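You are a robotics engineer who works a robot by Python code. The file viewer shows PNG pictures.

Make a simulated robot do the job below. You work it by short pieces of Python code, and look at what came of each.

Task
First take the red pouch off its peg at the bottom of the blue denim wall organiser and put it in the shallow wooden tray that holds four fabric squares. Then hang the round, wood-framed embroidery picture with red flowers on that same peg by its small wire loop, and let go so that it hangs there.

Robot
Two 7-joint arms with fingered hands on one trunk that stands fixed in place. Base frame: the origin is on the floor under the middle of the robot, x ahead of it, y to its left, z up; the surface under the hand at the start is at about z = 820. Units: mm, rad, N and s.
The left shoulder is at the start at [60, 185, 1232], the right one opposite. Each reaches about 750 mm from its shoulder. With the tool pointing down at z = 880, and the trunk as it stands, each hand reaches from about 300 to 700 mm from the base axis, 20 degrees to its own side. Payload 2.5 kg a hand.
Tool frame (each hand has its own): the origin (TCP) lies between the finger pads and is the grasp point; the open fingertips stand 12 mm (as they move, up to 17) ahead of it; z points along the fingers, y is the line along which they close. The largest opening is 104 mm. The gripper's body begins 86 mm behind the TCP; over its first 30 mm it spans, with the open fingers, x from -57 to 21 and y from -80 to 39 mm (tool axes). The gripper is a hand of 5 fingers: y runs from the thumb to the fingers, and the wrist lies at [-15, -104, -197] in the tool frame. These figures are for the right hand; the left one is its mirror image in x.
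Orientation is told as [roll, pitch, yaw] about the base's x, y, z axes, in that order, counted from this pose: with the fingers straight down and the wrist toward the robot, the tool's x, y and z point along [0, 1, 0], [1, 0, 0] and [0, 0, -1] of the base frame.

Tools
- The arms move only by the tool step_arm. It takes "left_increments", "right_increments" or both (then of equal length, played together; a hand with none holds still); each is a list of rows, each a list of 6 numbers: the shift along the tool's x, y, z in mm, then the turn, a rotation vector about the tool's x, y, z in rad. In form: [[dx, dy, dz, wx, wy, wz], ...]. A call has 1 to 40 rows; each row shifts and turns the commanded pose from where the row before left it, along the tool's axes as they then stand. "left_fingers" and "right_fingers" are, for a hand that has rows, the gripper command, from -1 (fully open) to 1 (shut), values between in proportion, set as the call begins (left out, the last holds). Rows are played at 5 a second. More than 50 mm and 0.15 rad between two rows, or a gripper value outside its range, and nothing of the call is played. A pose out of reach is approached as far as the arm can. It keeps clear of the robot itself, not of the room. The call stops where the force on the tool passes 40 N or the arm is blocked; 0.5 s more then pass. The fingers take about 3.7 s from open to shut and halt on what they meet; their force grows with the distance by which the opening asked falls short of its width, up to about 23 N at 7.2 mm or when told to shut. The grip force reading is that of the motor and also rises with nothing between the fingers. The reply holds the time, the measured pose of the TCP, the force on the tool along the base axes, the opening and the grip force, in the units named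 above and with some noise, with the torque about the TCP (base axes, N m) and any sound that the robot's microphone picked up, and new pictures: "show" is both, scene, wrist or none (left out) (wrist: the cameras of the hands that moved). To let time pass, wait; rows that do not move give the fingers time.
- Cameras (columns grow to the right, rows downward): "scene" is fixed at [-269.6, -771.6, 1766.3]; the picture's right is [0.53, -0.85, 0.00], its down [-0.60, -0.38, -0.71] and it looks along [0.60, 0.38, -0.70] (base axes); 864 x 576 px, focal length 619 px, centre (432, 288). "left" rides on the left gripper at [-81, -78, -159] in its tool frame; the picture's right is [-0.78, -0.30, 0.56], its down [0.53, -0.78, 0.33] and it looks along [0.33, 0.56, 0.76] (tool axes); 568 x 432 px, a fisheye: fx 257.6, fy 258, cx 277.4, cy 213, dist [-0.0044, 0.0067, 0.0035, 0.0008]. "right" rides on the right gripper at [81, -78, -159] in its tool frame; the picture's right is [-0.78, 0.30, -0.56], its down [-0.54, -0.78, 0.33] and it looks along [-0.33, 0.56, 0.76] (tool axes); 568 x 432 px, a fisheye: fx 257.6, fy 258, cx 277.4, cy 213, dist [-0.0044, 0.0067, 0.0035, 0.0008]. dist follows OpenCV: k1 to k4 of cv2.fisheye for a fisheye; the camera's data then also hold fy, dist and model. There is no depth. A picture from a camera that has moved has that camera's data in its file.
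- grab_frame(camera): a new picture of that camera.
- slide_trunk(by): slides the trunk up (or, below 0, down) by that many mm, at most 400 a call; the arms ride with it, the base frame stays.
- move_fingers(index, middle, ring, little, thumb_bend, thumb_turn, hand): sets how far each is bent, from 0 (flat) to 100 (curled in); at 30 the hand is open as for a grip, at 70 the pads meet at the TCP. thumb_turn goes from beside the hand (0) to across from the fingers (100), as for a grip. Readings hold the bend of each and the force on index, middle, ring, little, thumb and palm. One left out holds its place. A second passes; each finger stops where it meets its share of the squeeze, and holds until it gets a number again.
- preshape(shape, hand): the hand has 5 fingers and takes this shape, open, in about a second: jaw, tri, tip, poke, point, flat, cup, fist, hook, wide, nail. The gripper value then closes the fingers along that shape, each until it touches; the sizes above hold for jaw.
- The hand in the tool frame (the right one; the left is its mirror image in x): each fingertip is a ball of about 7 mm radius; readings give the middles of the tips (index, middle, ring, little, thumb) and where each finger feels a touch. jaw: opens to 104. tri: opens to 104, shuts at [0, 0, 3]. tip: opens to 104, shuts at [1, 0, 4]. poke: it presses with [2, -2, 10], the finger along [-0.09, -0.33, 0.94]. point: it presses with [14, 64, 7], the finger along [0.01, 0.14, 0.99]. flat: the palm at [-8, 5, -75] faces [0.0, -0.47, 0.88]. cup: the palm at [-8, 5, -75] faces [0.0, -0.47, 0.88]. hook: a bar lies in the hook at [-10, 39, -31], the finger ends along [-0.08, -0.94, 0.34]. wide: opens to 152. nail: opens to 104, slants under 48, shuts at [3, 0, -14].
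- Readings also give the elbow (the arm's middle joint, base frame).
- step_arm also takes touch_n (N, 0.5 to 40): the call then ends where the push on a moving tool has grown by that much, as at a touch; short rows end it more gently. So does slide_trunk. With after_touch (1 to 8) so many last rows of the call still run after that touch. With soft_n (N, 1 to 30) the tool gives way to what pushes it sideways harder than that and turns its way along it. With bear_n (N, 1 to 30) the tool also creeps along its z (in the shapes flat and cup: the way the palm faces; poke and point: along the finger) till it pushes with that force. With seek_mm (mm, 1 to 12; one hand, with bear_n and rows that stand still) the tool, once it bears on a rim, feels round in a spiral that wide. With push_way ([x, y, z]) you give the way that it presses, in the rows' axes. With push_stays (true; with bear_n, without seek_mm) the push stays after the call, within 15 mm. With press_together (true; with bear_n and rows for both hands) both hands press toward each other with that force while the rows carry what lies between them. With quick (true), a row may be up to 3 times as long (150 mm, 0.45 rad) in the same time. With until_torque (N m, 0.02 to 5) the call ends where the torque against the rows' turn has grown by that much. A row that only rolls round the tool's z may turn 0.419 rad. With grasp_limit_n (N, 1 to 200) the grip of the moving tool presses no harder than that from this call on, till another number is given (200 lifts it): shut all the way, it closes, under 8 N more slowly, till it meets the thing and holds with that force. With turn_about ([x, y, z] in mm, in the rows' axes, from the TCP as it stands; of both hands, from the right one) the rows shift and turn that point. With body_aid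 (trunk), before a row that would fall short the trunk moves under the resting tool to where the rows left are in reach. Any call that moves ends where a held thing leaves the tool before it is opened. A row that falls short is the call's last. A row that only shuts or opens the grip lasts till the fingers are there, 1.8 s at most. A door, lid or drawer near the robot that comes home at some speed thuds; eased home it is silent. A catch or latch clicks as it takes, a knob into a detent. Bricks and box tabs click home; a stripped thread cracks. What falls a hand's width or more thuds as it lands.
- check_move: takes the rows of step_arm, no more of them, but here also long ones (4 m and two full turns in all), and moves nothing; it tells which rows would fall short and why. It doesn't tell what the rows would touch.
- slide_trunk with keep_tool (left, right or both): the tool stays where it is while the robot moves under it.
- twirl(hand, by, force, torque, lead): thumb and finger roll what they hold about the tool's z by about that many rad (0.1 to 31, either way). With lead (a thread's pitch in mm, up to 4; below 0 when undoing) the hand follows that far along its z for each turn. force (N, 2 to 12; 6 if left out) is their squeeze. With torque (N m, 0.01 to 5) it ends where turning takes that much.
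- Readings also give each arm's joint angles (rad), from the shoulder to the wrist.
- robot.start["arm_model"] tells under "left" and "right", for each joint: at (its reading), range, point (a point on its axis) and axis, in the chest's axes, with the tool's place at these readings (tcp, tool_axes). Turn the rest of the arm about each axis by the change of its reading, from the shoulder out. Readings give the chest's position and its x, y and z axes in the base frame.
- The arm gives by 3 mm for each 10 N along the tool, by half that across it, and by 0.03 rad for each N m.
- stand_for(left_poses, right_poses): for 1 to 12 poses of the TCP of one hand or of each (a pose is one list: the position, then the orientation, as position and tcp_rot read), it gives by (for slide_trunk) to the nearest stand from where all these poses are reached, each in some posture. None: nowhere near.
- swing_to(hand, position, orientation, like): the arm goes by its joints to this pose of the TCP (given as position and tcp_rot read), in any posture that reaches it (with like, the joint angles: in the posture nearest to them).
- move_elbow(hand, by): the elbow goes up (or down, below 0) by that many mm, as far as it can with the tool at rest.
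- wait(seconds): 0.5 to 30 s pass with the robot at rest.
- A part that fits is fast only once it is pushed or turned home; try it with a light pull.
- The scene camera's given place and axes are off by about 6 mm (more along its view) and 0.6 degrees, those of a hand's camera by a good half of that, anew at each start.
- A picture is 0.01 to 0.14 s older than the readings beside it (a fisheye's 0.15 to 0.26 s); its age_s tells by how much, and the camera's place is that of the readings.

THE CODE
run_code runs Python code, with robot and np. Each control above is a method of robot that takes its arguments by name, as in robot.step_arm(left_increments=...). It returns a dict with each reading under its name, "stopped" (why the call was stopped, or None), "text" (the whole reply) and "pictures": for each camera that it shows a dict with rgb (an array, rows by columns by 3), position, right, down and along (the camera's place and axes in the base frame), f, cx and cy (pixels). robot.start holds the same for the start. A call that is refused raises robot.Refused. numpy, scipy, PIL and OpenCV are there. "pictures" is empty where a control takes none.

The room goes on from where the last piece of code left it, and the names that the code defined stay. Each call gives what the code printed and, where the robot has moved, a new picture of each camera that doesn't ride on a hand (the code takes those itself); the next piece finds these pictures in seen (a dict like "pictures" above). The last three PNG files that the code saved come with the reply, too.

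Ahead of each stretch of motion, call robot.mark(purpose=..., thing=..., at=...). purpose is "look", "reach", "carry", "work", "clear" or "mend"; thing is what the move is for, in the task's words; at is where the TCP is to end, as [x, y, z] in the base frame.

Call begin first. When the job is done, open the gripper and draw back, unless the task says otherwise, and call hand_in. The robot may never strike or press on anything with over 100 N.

Request:
begin()

```text
The code runs in /workdir/runs/start0.
clock: 0.0
left_position: [74.2, 60.3, 566.7]
left_tcp_rot: [-0.443, 0.749, 0.366]
left_ft_force: [0.3, 0.1, -0.1]
left_moment: [0.02, -0.02, 0.02]
left_finger_gap: 103.8
left_grasp_force: 0.1
left_shape: jaw
left_bend: [30.0, 30.0, 30.0, 30.0, 30.0, 97.0]
left_finger forces: [0.0, 0.0, 0.0, 0.0, 0.1, 0.0]
left_fingertips: [[-6.2, 59.0, 3.6], [12.0, 58.3, 3.4], [27.9, 60.5, -0.9], [43.4, 57.5, -18.9], [0.1, -59.4, 1.9]]
left_joint angles: [-0.471, 0.099, -0.251, 1.079, 0.614, -0.51, 0.391]
left_elbow: [-45.2, 208.8, 983.1]
right_position: [274.8, -352.8, 1219.8]
right_tcp_rot: [0.002, 0.001, 0.0]
right_ft_force: [0.1, -0.8, 0.5]
right_moment: [0.01, 0.0, 0.04]
right_finger_gap: 103.9
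right_grasp_force: 0.1
right_shape: jaw
right_bend: [30.0, 30.0, 30.0, 30.0, 30.0, 97.0]
right_finger forces: [0.0, 0.0, 0.0, 0.0, 0.0, 0.0]
right_fingertips: [[5.6, 59.1, 2.8], [-11.3, 58.6, 3.4], [-28.1, 59.3, -0.1], [-42.3, 57.0, -19.6], [-0.7, -58.7, 2.0]]
right_joint angles: [1.187, 2.075, -0.499, 2.168, 1.983, -1.414, 0.309]
right_elbow: [-46.6, -427.0, 1293.2]
trunk travel left (down, up): [-787.0, 63.0]
chest position: [1.4, -1.1, 1233.4]
chest axes: [[1.0, 0.0002, -0.0003], [-0.0002, 1.0, 0.0015], [0.0003, -0.0015, 1.0]]
at 0 s; pictures: scene
```

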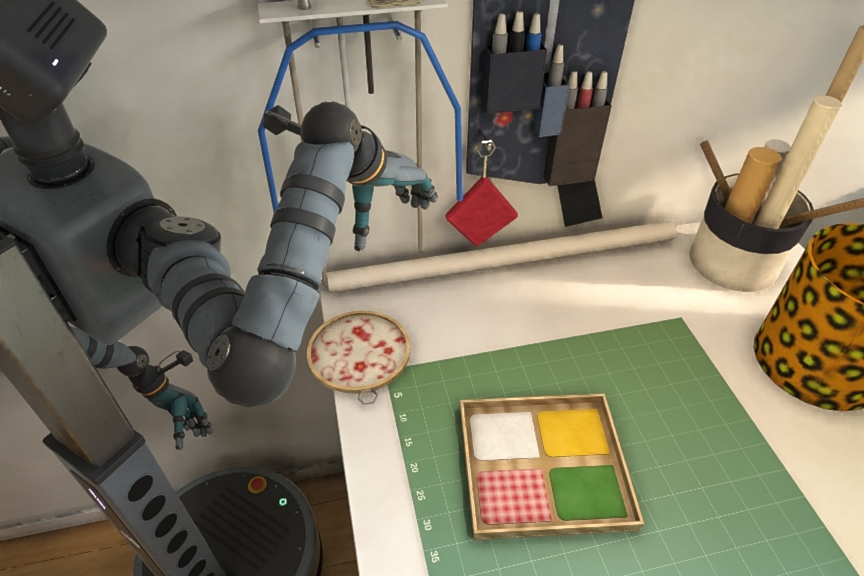

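```python
from PIL import Image
import cv2, json
print(robot.start.keys())
for k,v in robot.start.items():
    if k not in('pictures','text'): print(k,v)
P={}
for c in ['scene','right','left']:
    r=robot.grab_frame(camera=c)
    p=r['pictures'][c]; P[c]=p
    print(c,{k:v for k,v in p.items() if k!='rgb'})
    Image.fromarray(p['rgb']).resize((p['rgb'].shape[1]*2,p['rgb'].shape[0]*2),Image.LANCZOS).save(c+'.png')
```

```text
dict_keys(['stopped', 'text', 'clock', 'left_position', 'left_tcp_rot', 'left_ft_force', 'left_moment', 'left_finger_gap', 'left_grasp_force', 'left_shape', 'left_bend', 'left_finger forces', 'left_fingertips', 'left_joint angles', 'left_elbow', 'right_position', 'right_tcp_rot', 'right_ft_force', 'right_moment', 'right_finger_gap', 'right_grasp_force', 'right_shape', 'right_bend', 'right_finger forces', 'right_fingertips', 'right_joint angles', 'right_elbow', 'trunk travel left (down, up)', 'chest position', 'chest axes', 'pictures', 'arm_model'])
stopped None
clock 0.0
left_position [74.2, 60.3, 566.7]
left_tcp_rot [-0.443, 0.749, 0.366]
left_ft_force [0.3, 0.1, -0.1]
left_moment [0.02, -0.02, 0.02]
left_finger_gap 103.8
left_grasp_force 0.1
left_shape jaw
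left_bend [30.0, 30.0, 30.0, 30.0, 30.0, 97.0]
left_finger forces [0.0, 0.0, 0.0, 0.0, 0.1, 0.0]
left_fingertips [[-6.2, 59.0, 3.6], [12.0, 58.3, 3.4], [27.9, 60.5, -0.9], [43.4, 57.5, -18.9], [0.1, -59.4, 1.9]]
left_joint angles [-0.471, 0.099, -0.251, 1.079, 0.614, -0.51, 0.391]
left_elbow [-45.2, 208.8, 983.1]
right_position [274.8, -352.8, 1219.8]
right_tcp_rot [0.002, 0.001, 0.0]
right_ft_force [0.1, -0.8, 0.5]
right_moment [0.01, 0.0, 0.04]
right_finger_gap 103.9
right_grasp_force 0.1
right_shape jaw
right_bend [30.0, 30.0, 30.0, 30.0, 30.0, 97.0]
right_finger forces [0.0, 0.0, 0.0, 0.0, 0.0, 0.0]
right_fingertips [[5.6, 59.1, 2.8], [-11.3, 58.6, 3.4], [-28.1, 59.3, -0.1], [-42.3, 57.0, -19.6], [-0.7, -58.7, 2.0]]
right_joint angles [1.187, 2.075, -0.499, 2.168, 1.983, -1.414, 0.309]
right_elbow [-46.6, -427.0, 1293.2]
trunk travel left (down, up) [-787.0, 63.0]
chest position [1.4, -1.1, 1233.4]
chest axes [[1.0, 0.0002, -0.0003], [-0.0002, 1.0, 0.0015], [0.0003, -0.0015, 1.0]]
arm_model {'left': {'at': [-0.47072, 0.09983, -0.2522, 1.07931, 0.61505, -0.51051, 0.39183], 'range': [[-1.15192, 2.96706], [-0.40143, 2.56563], [-2.56563, 2.56563], [0.03491, 2.51327], [-2.86234, 2.86234], [-2.00713, 2.00713], [-3.00197, 3.00197]], 'point': [[59.6, 126.6, -0.2], [59.6, 186.8, -0.3], [23.1, 194.8, -72.2], [-45.1, 208.4, -249.0], [-17.1, 198.3, -327.6], [76.2, 168.3, -470.6], [80.3, 149.5, -522.2]], 'axis': [[0.0, -1.0, 0.0015], [0.8914, -0.0007, -0.4532], [0.451, -0.0983, 0.8871], [-0.2661, -0.9635, 0.0285], [-0.5383, 0.1731, 0.8248], [0.244, -0.9048, 0.3491], [-0.0755, 0.3412, 0.937]], 'slides': [False, False, False, False, False, False, False], 'tcp': [73.5, 61.5, -667.2], 'tool_axes': [[-0.5947, 0.7388, -0.317], [0.6847, 0.2588, -0.6814], [-0.4214, -0.6222, -0.6598]]}, 'right':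 {'at': [1.18595, 2.07572, -0.49916, 2.16805, 1.982, -1.41319, 0.30927], 'range': [[-1.15192, 2.96706], [-0.40143, 2.56563], [-2.56563, 2.56563], [0.03491, 2.51327], [-2.86234, 2.86234], [-2.00713, 2.00713], [-3.00197, 3.00197]], 'point': [[59.6, -123.0, 0.2], [59.6, -183.2, 0.2], [23.3, -254.1, 15.0], [-47.1, -424.0, 62.7], [22.6, -416.5, 109.1], [169.2, -364.3, 185.5], [202.4, -364.3, 141.6]], 'axis': [[0.0, -1.0, 0.0015], [-0.3752, -0.0014, -0.927], [-0.4484, -0.875, 0.1827], [-0.5328, 0.4258, 0.7314], [0.8456, 0.3014, 0.4406], [0.2431, -0.9522, 0.1848], [0.6021, -0.0012, -0.7984]], 'slides': [False, False, False, False, False, False, False], 'tcp': [273.7, -349.6, -11.8], 'tool_axes': [[-0.0001, 1.0, -0.0017], [1.0, 0.0001, 0.0004], [0.0004, -0.0017, -1.0]]}}
scene {'position': array([-269.6, -771.6, 1766.3]), 'right': array([ 0.5344, -0.8453,  0.    ]), 'down': array([-0.5955, -0.3764, -0.7097]), 'along': array([ 0.5999,  0.3793, -0.7045]), 'f': 619.3, 'cx': 432.0, 'cy': 288.0, 'age_s': 0.078}
right {'position': array([ 196.2, -272.1, 1378.7]), 'right': array([ 0.2971, -0.7763,  0.5559]), 'down': array([-0.7762, -0.5356, -0.3329]), 'along': array([ 0.5561, -0.3326, -0.7617]), 'f': 257.6, 'cx': 277.4, 'cy': 213.0, 'fy': 258.0, 'dist': array([-0.0044,  0.0067,  0.0035,  0.0008]), 'model': 'fisheye', 'age_s': 0.19}
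left {'position': array([135.9,  77.9, 748.5]), 'right': array([ 0.0228, -0.9968,  0.0771]), 'down': array([-0.9898, -0.0117,  0.142 ]), 'along': array([-0.1406, -0.0796, -0.9869]), 'f': 257.6, 'cx': 277.4, 'cy': 213.0, 'fy': 258.0, 'dist': array([-0.0044,  0.0067,  0.0035,  0.0008]), 'model': 'fisheye', 'age_s': 0.188}
at 0 s; pictures: scene.png, right.png, left.png
```

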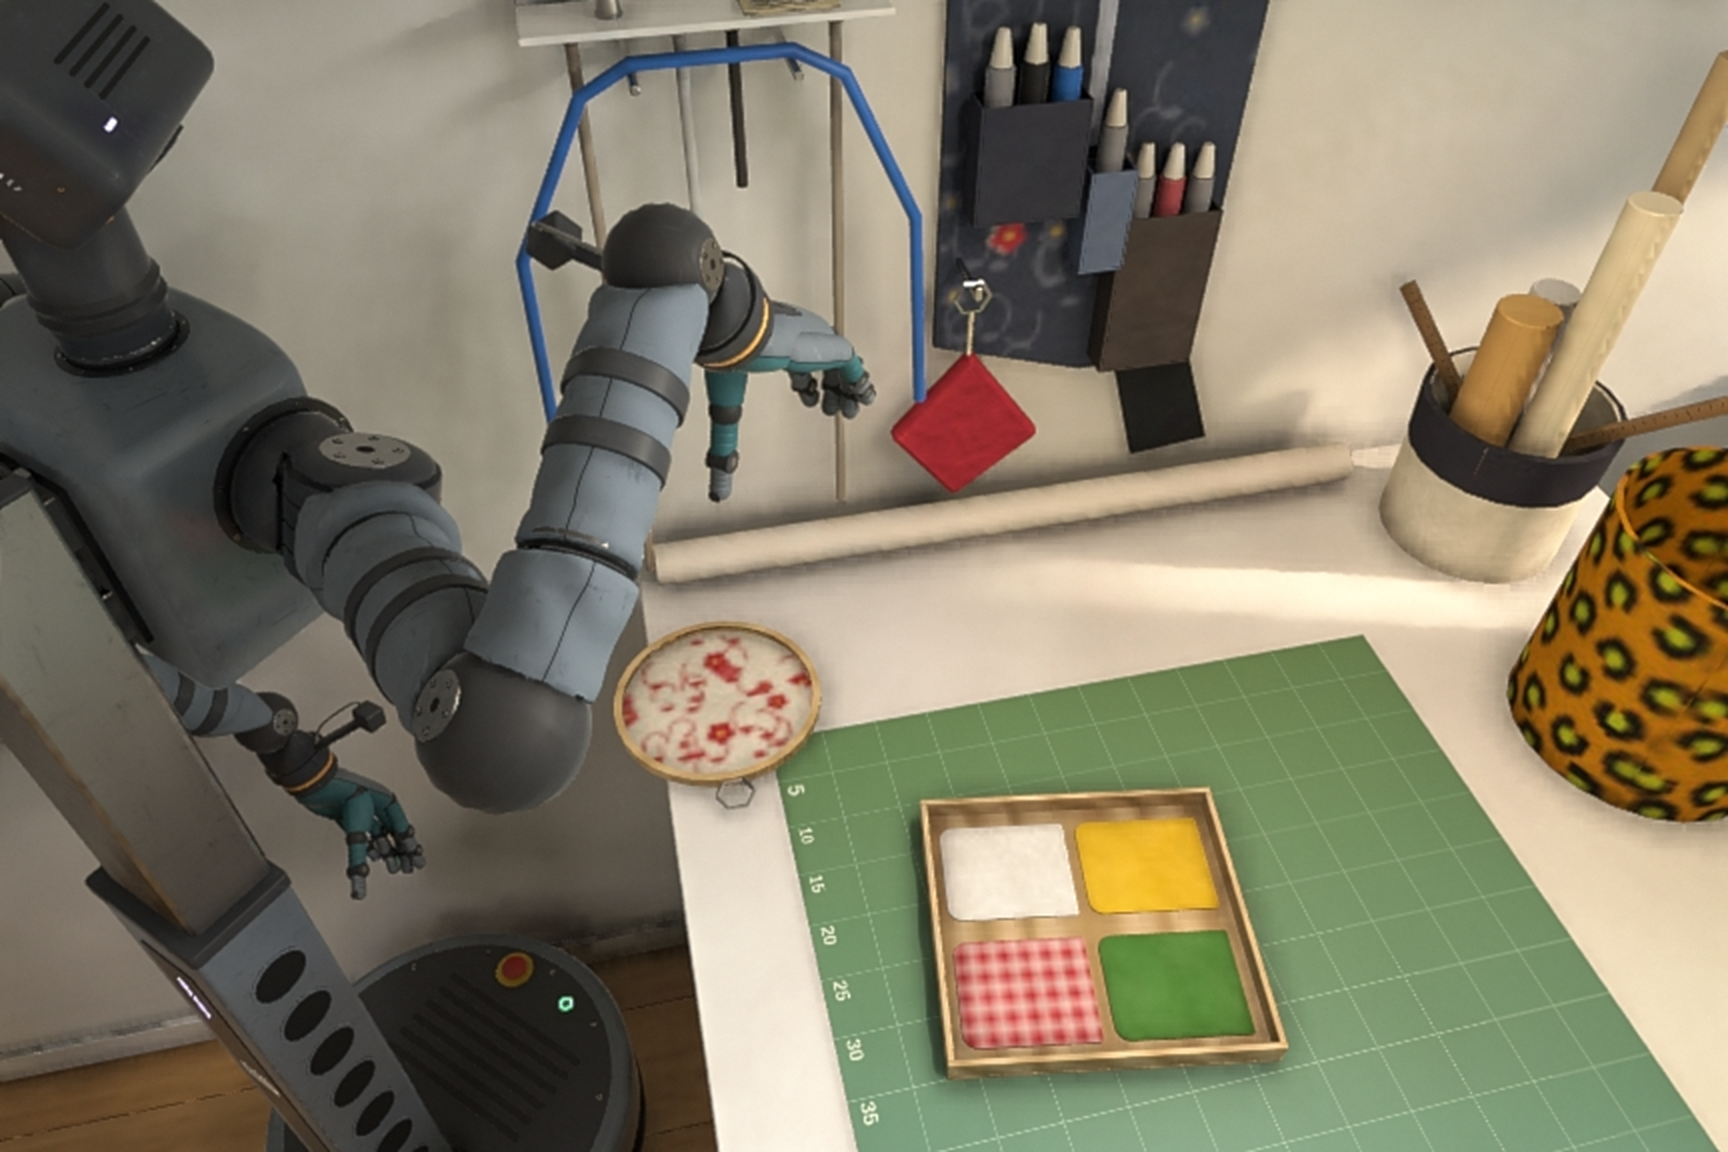

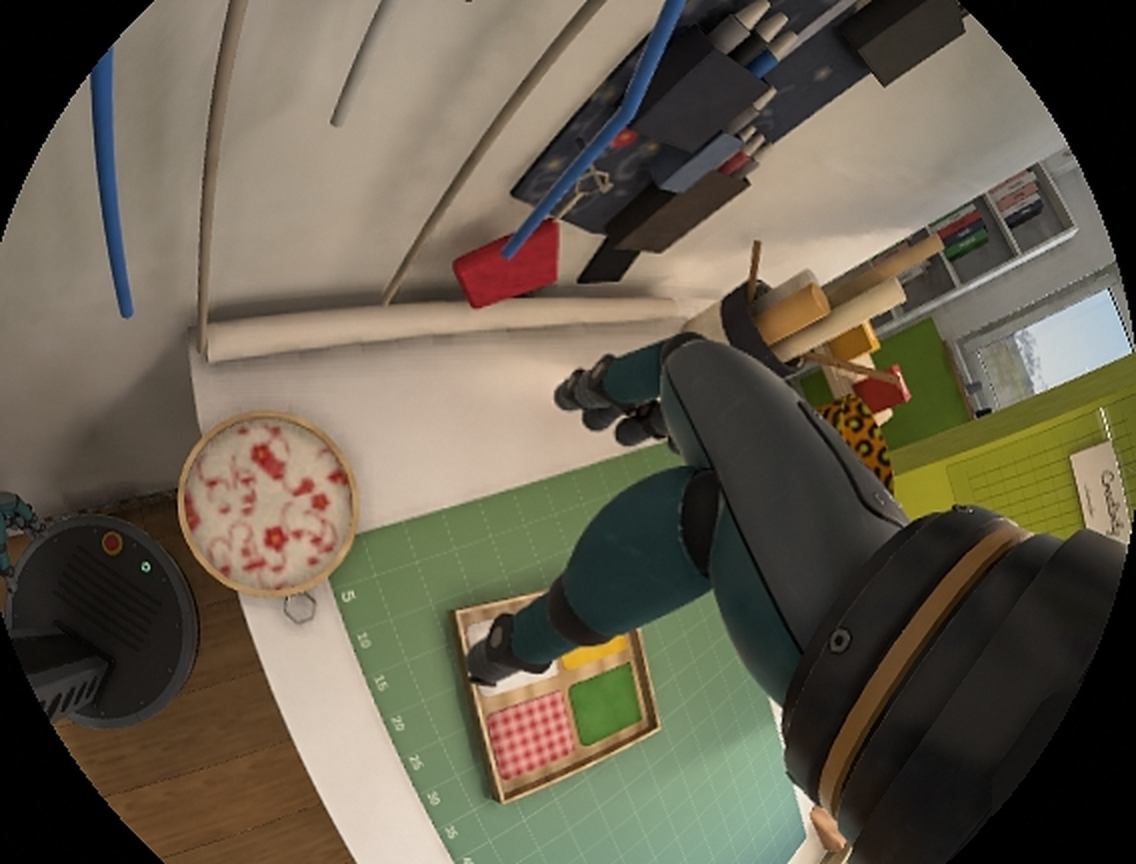

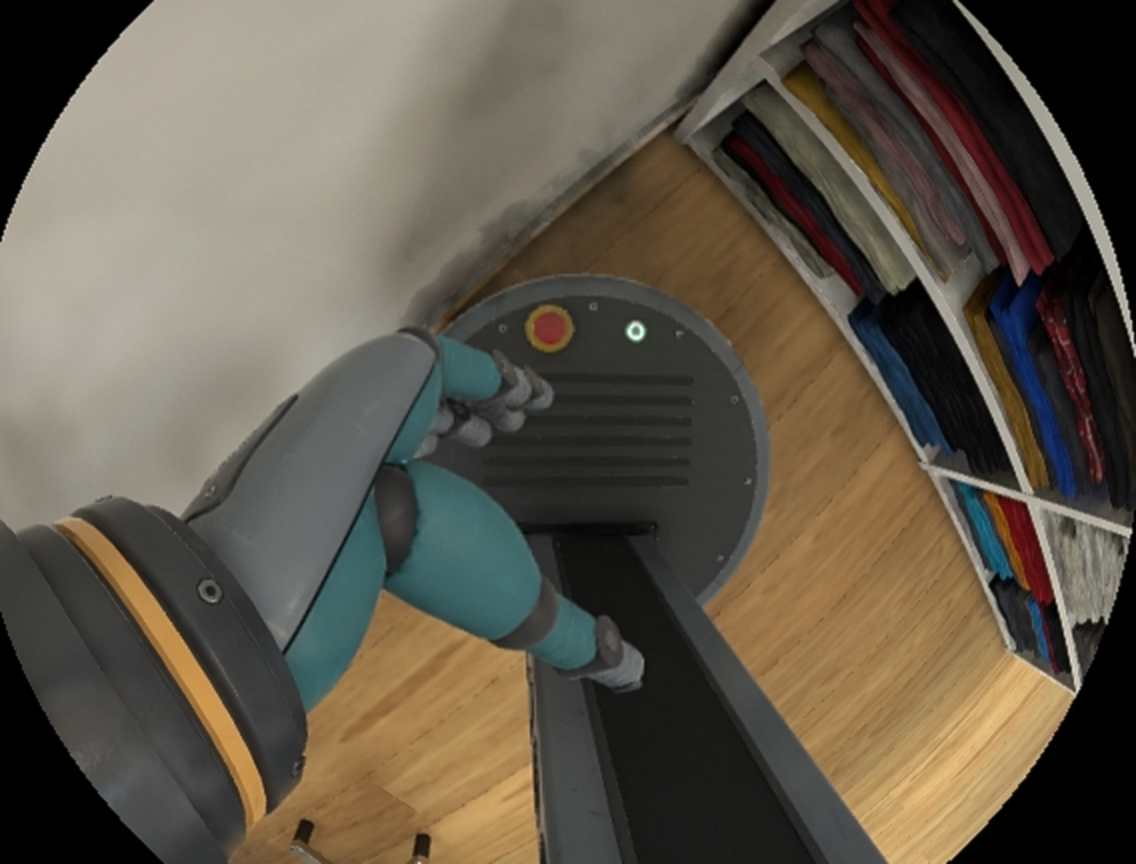

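```python
from scipy.spatial.transform import Rotation as Rot
from PIL import ImageDraw
def ray(p,u,v):
    if p.get('model')=='fisheye':
        K=np.array([[p['f'],0,p['cx']],[0,p['fy'],p['cy']],[0,0,1.]])
        x=(u-p['cx'])/p['f']; y=(v-p['cy'])/p['fy']
        td=np.hypot(x,y); t=td; k=p['dist']
        for _ in range(20):
            t=td/(1+k[0]*t**2+k[1]*t**4+k[2]*t**6+k[3]*t**8)
        d=np.array([np.sin(t)*x/max(td,1e-9),np.sin(t)*y/max(td,1e-9),np.cos(t)])
    else:
        d=np.array([(u-p['cx'])/p['f'],(v-p['cy'])/p['f'],1.])
    w=d[0]*np.array(p['right'])+d[1]*np.array(p['down'])+d[2]*np.array(p['along'])
    return np.array(p['position'],float),w/np.linalg.norm(w)
def proj(p,X):
    d=np.array(X,float)-p['position']
    x,y,z=d@p['right'],d@p['down'],d@p['along']
    if p.get('model')=='fisheye':
        r=np.hypot(x,y); t=np.arctan2(r,z); k=p['dist']
        td=t*(1+k[0]*t**2+k[1]*t**4+k[2]*t**6+k[3]*t**8)
        return np.array([p['cx']+p['f']*td*x/r,p['cy']+p['fy']*td*y/r])
    return np.array([p['cx']+p['f']*x/z,p['cy']+p['f']*y/z])
def onz(p,u,v,z):
    o,d=ray(p,u,v); return o+d*(z-o[2])/d[2]
def onplane(p,u,v,p0,n):
    o,d=ray(p,u,v); return o+d*((np.array(p0)-o)@n)/(d@n)
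def tri(*obs):
    A=np.zeros((3,3));b=np.zeros(3);rs=[]
    for p,u,v in obs:
        o,d=ray(p,u,v);M=np.eye(3)-np.outer(d,d);A+=M;b+=M@o;rs.append((o,M))
    X=np.linalg.solve(A,b)
    return X.round(1),[round(float(np.linalg.norm(M@(X-o))),1) for o,M in rs]
def crop(p,x0,y0,x1,y1,s,name,grid=10,pts=None,gamma=1.0):
    a=p['rgb']
    if gamma!=1: a=(255*(a/255.)**gamma).astype(np.uint8)
    im=Image.fromarray(a).crop((x0,y0,x1,y1)).resize(((x1-x0)*s,(y1-y0)*s),Image.BICUBIC)
    d=ImageDraw.Draw(im)
    if grid:
        for x in range((x0//grid+1)*grid,x1,grid):
            X=(x-x0+.5)*s; d.line([(X,0),(X,8)],fill='yellow'); d.text((X+2,8),str(x),fill='yellow')
            for y in range((y0//grid+1)*grid,y1,grid):
                Y=(y-y0+.5)*s; d.ellipse([X-1,Y-1,X+1,Y+1],fill='cyan')
        for y in range((y0//grid+1)*grid,y1,grid):
            Y=(y-y0+.5)*s; d.line([(0,Y),(8,Y)],fill='yellow'); d.text((10,Y-5),str(y),fill='yellow')
    if pts is not None:
        for q in pts:
            u,v=proj(p,q); X=(u-x0+.5)*s;Y=(v-y0+.5)*s
            d.ellipse([X-3,Y-3,X+3,Y+3],outline='lime')
    im.save(name)
def avg(cam,n=8):
    ps=[robot.grab_frame(camera=cam)['pictures'][cam] for _ in range(n)]
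    p=dict(ps[-1]); p['rgb']=np.mean([q['rgb'].astype(float) for q in ps],0).round().astype(np.uint8)
    for k in('position','right','down','along'): p[k]=np.mean([q[k] for q in ps],0)
    return p
S0=avg('scene');R0=avg('right')
crop(S0,435,115,535,255,8,'a.png')
crop(R0,215,65,335,165,9,'b.png',gamma=.8)
crop(S0,295,300,425,415,8,'c.png')
```

```text
at 0 s; pictures: a.png, b.png, c.png
```

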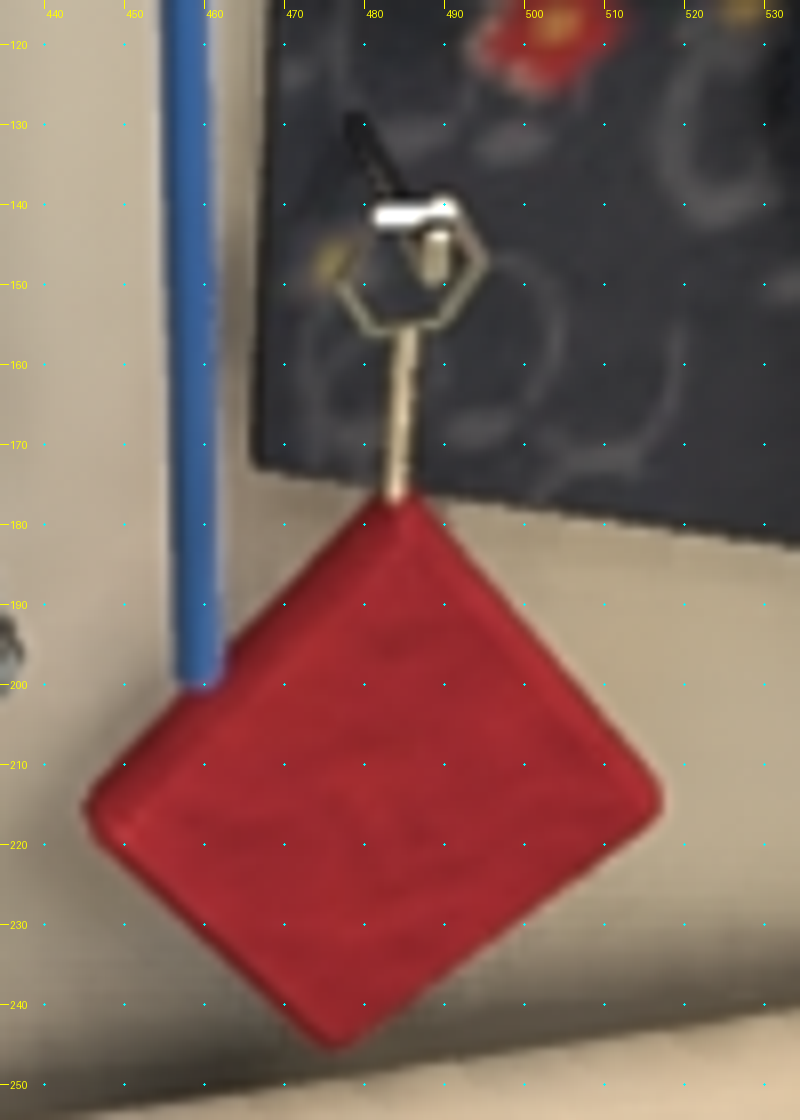

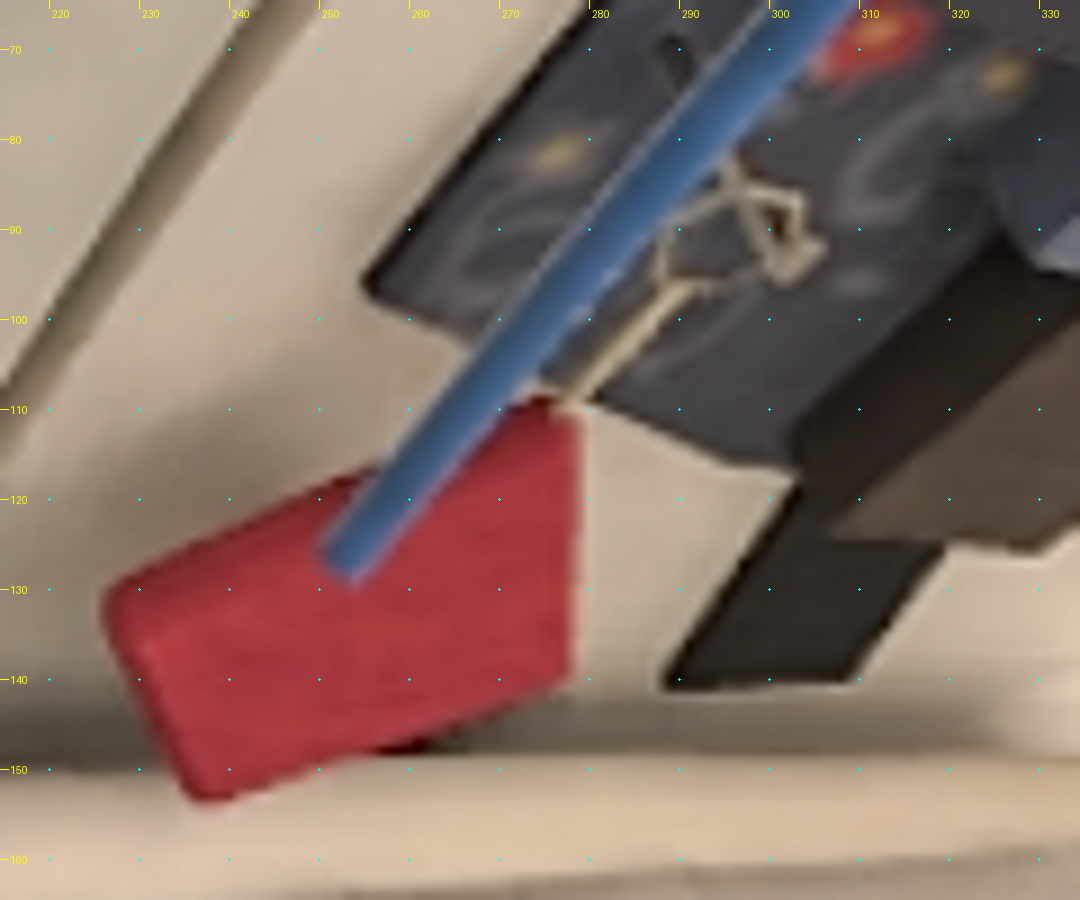

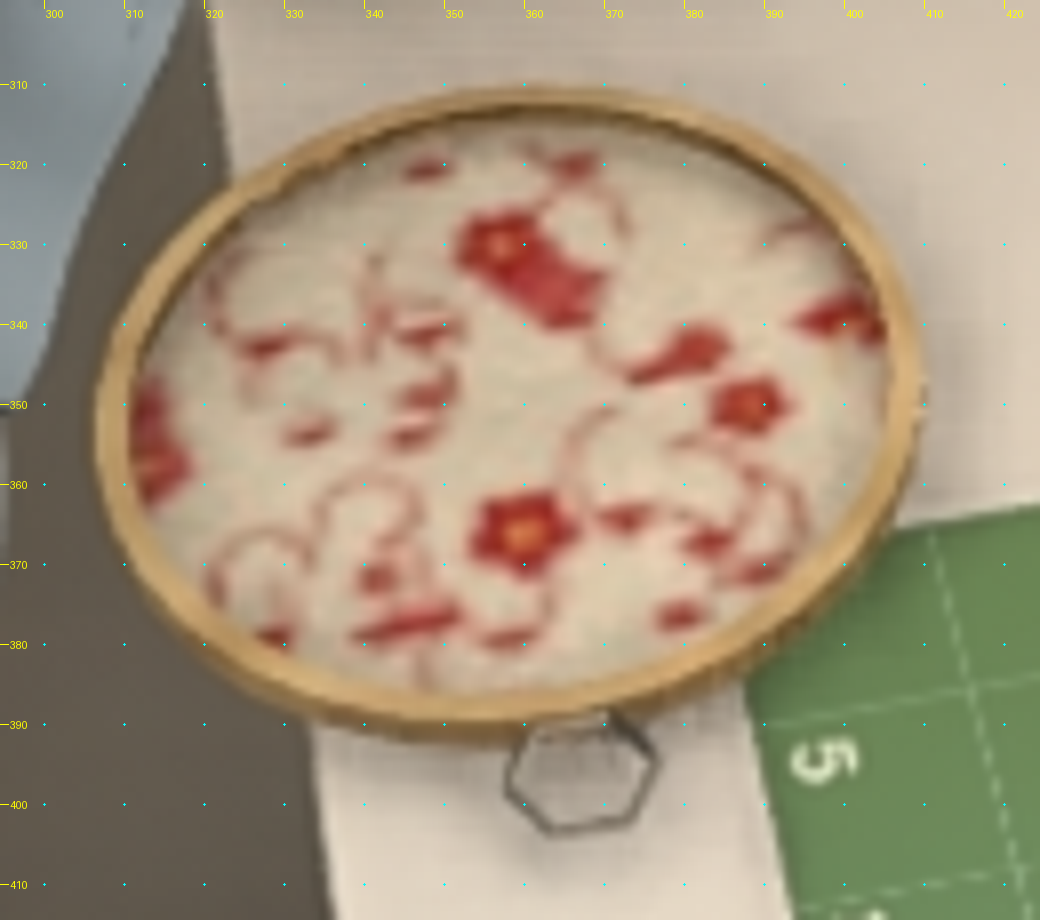

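```python
pts={'peg root':((478.5,129.5),(288.7,69)),
'peg bend':((488.5,149),(301.3,95)),
'peg tip':((489,143.5),(305,91.5)),
'ring top':((485.5,141.3),(296.5,85.5)),
'ring bottom':((485.3,155.5),(291,96)),
'string bottom':((484,177),(277,110)),
'pouch left':((446,217),(227,132)),
'pouch right':((517,214.5),(278,139.5)),
'pouch bottom':((476.5,245.5),(237,153.5)),
'org BL':((466.3,172.7),(255,97)),
'org flower':((504,118),(312,68)),
'org yellow':((476,147.5),(276.3,81.7)),
'org yellow2':((527,115.7),(326,73)),
'blue end':((459.3,200),(252.5,127.5)),
'blk BL':((564.5,225.5),(288,141)),
'blk BR':((602,218),(309,140)),
'rod end':((420.5,249),(192.5,151.5)),
'hoop fl1':((360,366),(137.3,269)),
'hoop fl2':((357.3,330),(130.5,226.5)),
'hoop fl3':((388.3,350.3),(159.5,250.3)),
'trayTL':((460,400.5),(225.5,305)),
'trayBL':((473.5,531.5),(250,400)),
'trayBR':((643,522),(330,364)),
}
for k,(a,b) in pts.items(): print(k,*tri((S0,*a),(R0,*b)))
crop(R0,75,195,195,325,8,'a.png')
crop(S0,440,380,660,550,5,'b.png')
crop(R0,210,280,350,415,7,'c.png')
```

```text
peg root [ 661.6 -287.3 1149.2] [2.3, 2.3]
peg bend [ 614.6 -334.4 1147.5] [2.2, 2.2]
peg tip [ 614.9 -334.5 1158.4] [2.6, 2.6]
ring top [ 633.5 -317.8 1147.3] [3.1, 3.1]
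ring bottom [ 625.  -323.6 1124.9] [1.7, 1.7]
string bottom [ 626.6 -323.2 1076.7] [0.9, 0.9]
pouch left [ 575.2 -270.6  992.2] [0.2, 0.2]
pouch right [ 674.7 -380.2  976.6] [1.8, 1.8]
pouch bottom [ 618.  -321.3  908.7] [0.4, 0.4]
org BL [ 648.  -272.2 1054.7] [1.7, 1.7]
org flower [ 696.6 -322.  1167.5] [2.0, 2.0]
org yellow [ 658.4 -285.6 1110.9] [2.4, 2.4]
org yellow2 [ 729.3 -354.2 1166.5] [2.0, 2.0]
blue end [ 566.1 -304.4 1052.6] [0.9, 0.9]
blk BL [ 819.7 -438.7  874.2] [1.4, 1.4]
blk BR [ 884.9 -502.3  880.5] [0.2, 0.2]
rod end [ 538.5 -232.9  917.4] [0.6, 0.6]
hoop fl1 [ 279.1 -264.3  827.9] [2.0, 2.0]
hoop fl2 [ 348.2 -205.9  830.1] [2.3, 2.3]
hoop fl3 [ 339.9 -286.9  827.2] [1.6, 1.6]
trayTL [ 302.5 -469.1  842. ] [0.1, 0.1]
trayBL [ 111.4 -608.3  838.8] [2.6, 2.6]
trayBR [ 259.8 -820.2  843.1] [0.7, 0.7]
at 0 s; pictures: a.png, b.png, c.png
```

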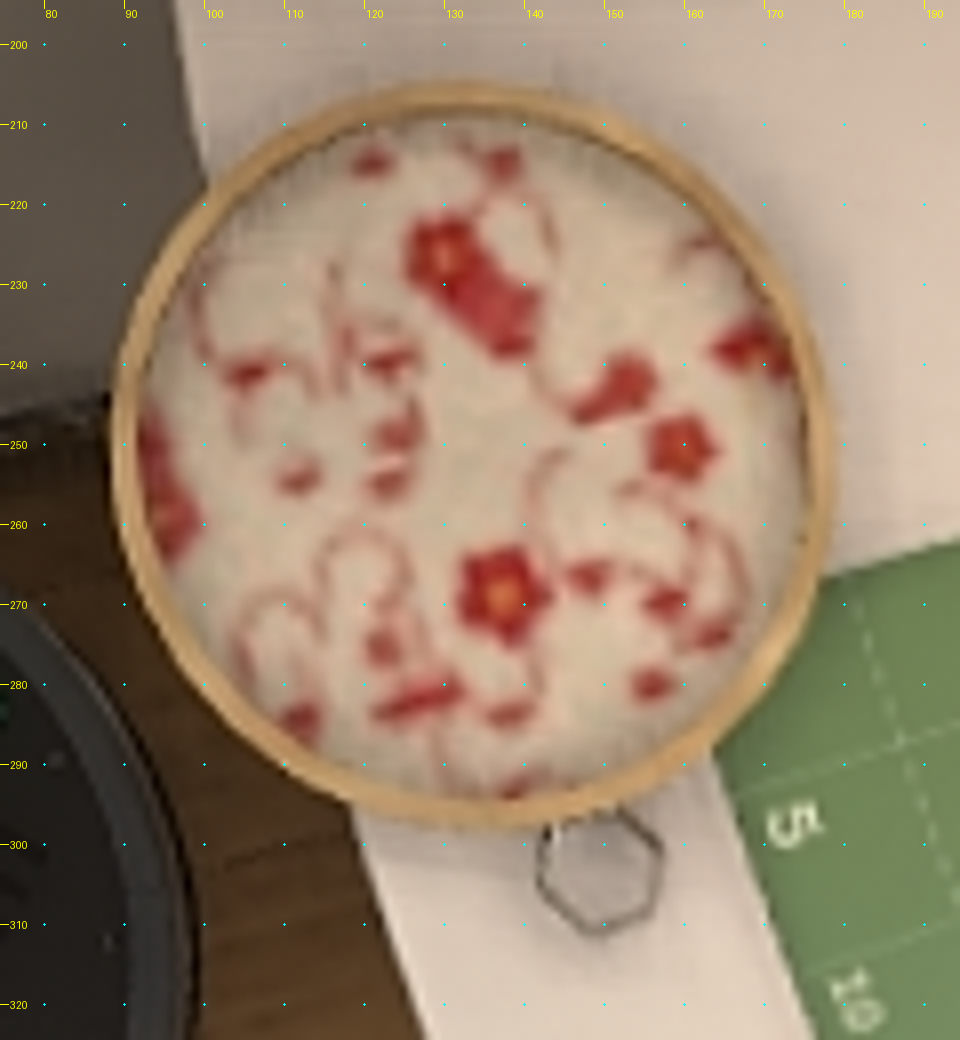

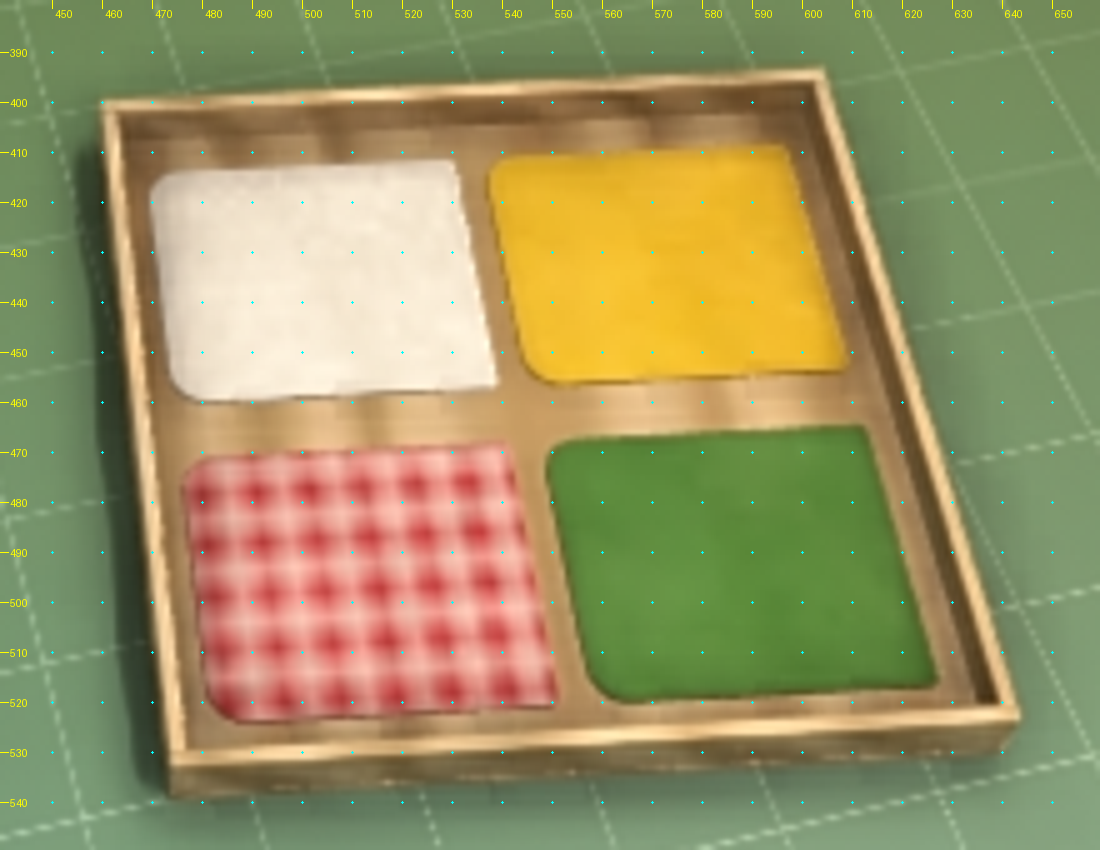

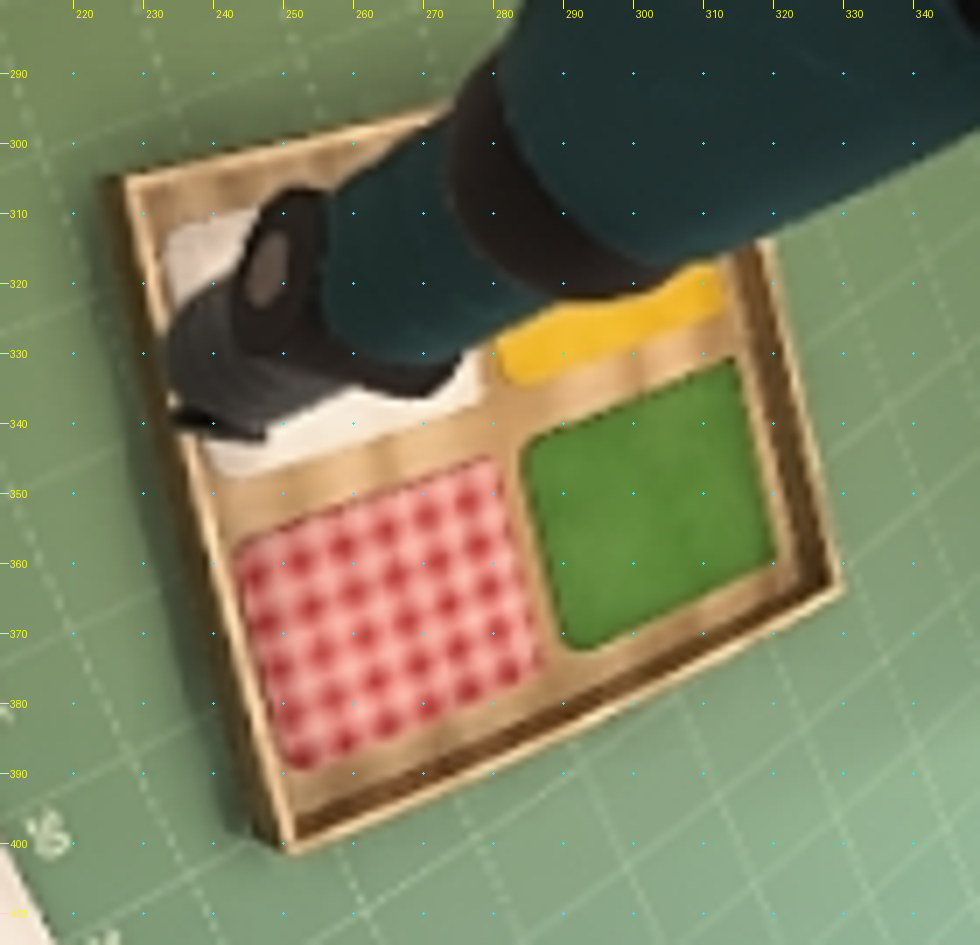

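```python
def projN(p,X):
    d=X-p['position']; x,y,z=d@p['right'],d@p['down'],d@p['along']
    if p.get('model')=='fisheye':
        r=np.hypot(x,y); t=np.arctan2(r,z); k=p['dist']
        td=t*(1+k[0]*t**2+k[1]*t**4+k[2]*t**6+k[3]*t**8)
        return p['cx']+p['f']*td*x/r,p['cy']+p['fy']*td*y/r
    return p['cx']+p['f']*x/z,p['cy']+p['f']*y/z
def rect(p,o,e1,e2,r1,r2,s,name,grid=50,gamma=1):
    A,B=np.meshgrid(np.arange(r1[0],r1[1],1/s),np.arange(r2[0],r2[1],1/s))
    X=np.array(o,float)+A[...,None]*e1+B[...,None]*e2
    u,v=projN(p,X)
    a=(255*(p['rgb']/255.)**gamma).astype(np.uint8)
    im=Image.fromarray(cv2.remap(a,u.astype(np.float32),v.astype(np.float32),cv2.INTER_CUBIC))
    d=ImageDraw.Draw(im)
    for x in range(int(np.ceil(r1[0]/grid))*grid,int(r1[1]),grid):
        d.text(((x-r1[0])*s,0),str(x),fill='yellow')
        for y in range(int(np.ceil(r2[0]/grid))*grid,int(r2[1]),grid):
            X_,Y_=(x-r1[0])*s,(y-r2[0])*s; d.ellipse([X_-1.5,Y_-1.5,X_+1.5,Y_+1.5],fill='cyan')
    for y in range(int(np.ceil(r2[0]/grid))*grid,int(r2[1]),grid): d.text((0,(y-r2[0])*s),str(y),fill='yellow')
    im.save(name)
e=[onz(S0,u,v,820) for u,v in[(321,300),(333.5,392),(336.3,414),(359,575)]]
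print(np.round(e), np.degrees(np.arctan2(*(e[0]-e[-1])[[1,0]])))
m=[onz(S0,u,v,822) for u,v in[(407,365.5),(681.5,317.5),(387.5,385),(429,575)]]
print(np.round(m), np.degrees(np.arctan2(*(m[1]-m[0])[[1,0]])),np.degrees(np.arctan2(*(m[2]-m[3])[[1,0]])))
th=np.radians(45.5)
N=np.array([np.cos(th),np.sin(th),0]); A_=np.array([np.sin(th),-np.cos(th),0]); D=-N; Z=np.array([0,0,1.])
O=np.array([661.6,-287.3,0])
def W(a,d,z): return O+a*A_+d*D+z*Z
def toW(X): X=np.array(X)-O; return np.array([X@A_,X@D,X@Z]).round(1)
for k,(a,b) in pts.items(): print(k,toW(tri((S0,*a),(R0,*b))[0]))
print('tcp',toW(robot.start['right_position']),'sh',toW([60,-185,1232]),'lsh',toW([60,185,1232]),'base',toW([0,0,0]))
print('edge',[toW(x) for x in e])
rect(S0,O+Z*830,A_,D,(-450,400),(-50,850),1.2,'a.png')
rect(R0,O+Z*830,A_,D,(-450,400),(-50,850),1.2,'b.png')
for k,(a,b) in {'blue bend':((457.5,107),(315,55)),'roll L':((329,281),(104,170)),'brown BL':((549,186),(307,123.5)),'brown BR':((594.5,180),(329.5,125.5))}.items(): print(k,toW(tri((S0,*a),(R0,*b))[0]),tri((S0,*a),(R0,*b))[1])
crop(S0,400,0,660,280,4,'c.png',grid=20,gamma=.7)
```

```text
[[ 379.  -82.  820.]
 [ 207. -254.  820.]
 [ 172. -289.  820.]
 [ -31. -493.  820.]] 45.060069060383995
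[[ 330. -336.  822.]
 [ 737. -745.  822.]
 [ 272. -330.  822.]
 [  24. -581.  822.]] -45.19238764707587 45.207182045408345
peg root [   0.     0.  1149.2]
peg bend [-5.0000e-01  6.6500e+01  1.1475e+03]
peg tip [-2.0000e-01  6.6400e+01  1.1584e+03]
ring top [   1.3   41.4 1147.3]
ring bottom [-7.0000e-01  5.1500e+01  1.1249e+03]
string bottom [2.0000e-01 5.0100e+01 1.0767e+03]
pouch left [-73.3  48.6 992.2]
pouch right [ 74.5  57.1 976.6]
pouch bottom [ -7.3  54.8 908.7]
org BL [ -20.3   -1.2 1054.7]
org flower [4.9300e+01 2.0000e-01 1.1675e+03]
org yellow [-3.5000e+00  1.0000e+00  1.1109e+03]
org yellow2 [9.5200e+01 3.0000e-01 1.1665e+03]
blue end [ -56.1   79.1 1052.6]
blk BL [218.9  -2.8 874.2]
blk BR [310.   -3.2 880.5]
rod end [-125.9   47.5  917.4]
hoop fl1 [-288.9  251.7  827.9]
hoop fl2 [-280.6  161.6  830.1]
hoop fl3 [-229.7  225.2  827.2]
trayTL [-128.7  381.4  842. ]
trayBL [-167.4  614.6  838.8]
trayBR [ 86.9 661.7 843.1]
tcp [-230.   317.8 1219.8] sh [-500.8  348.7 1232. ] lsh [-760.1   84.8 1232. ] base [-673.3  258.8    0. ]
edge [array([-345.3,   51.3,  820. ]), array([-347.5,  294.8,  820. ]), array([-348.3,  344. ,  820. ]), array([-349.7,  631.8,  820. ])]
blue bend [ -64.5   78.  1245. ] [2.4, 2.4]
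roll L [-319.7   33.3  854.7] [2.5, 2.5]
brown BL [ 145.8   36.9 1022.9] [0.9, 0.9]
brown BR [ 249.3   30.9 1017. ] [0.9, 0.9]
at 0 s; pictures: a.png, b.png, c.png
```

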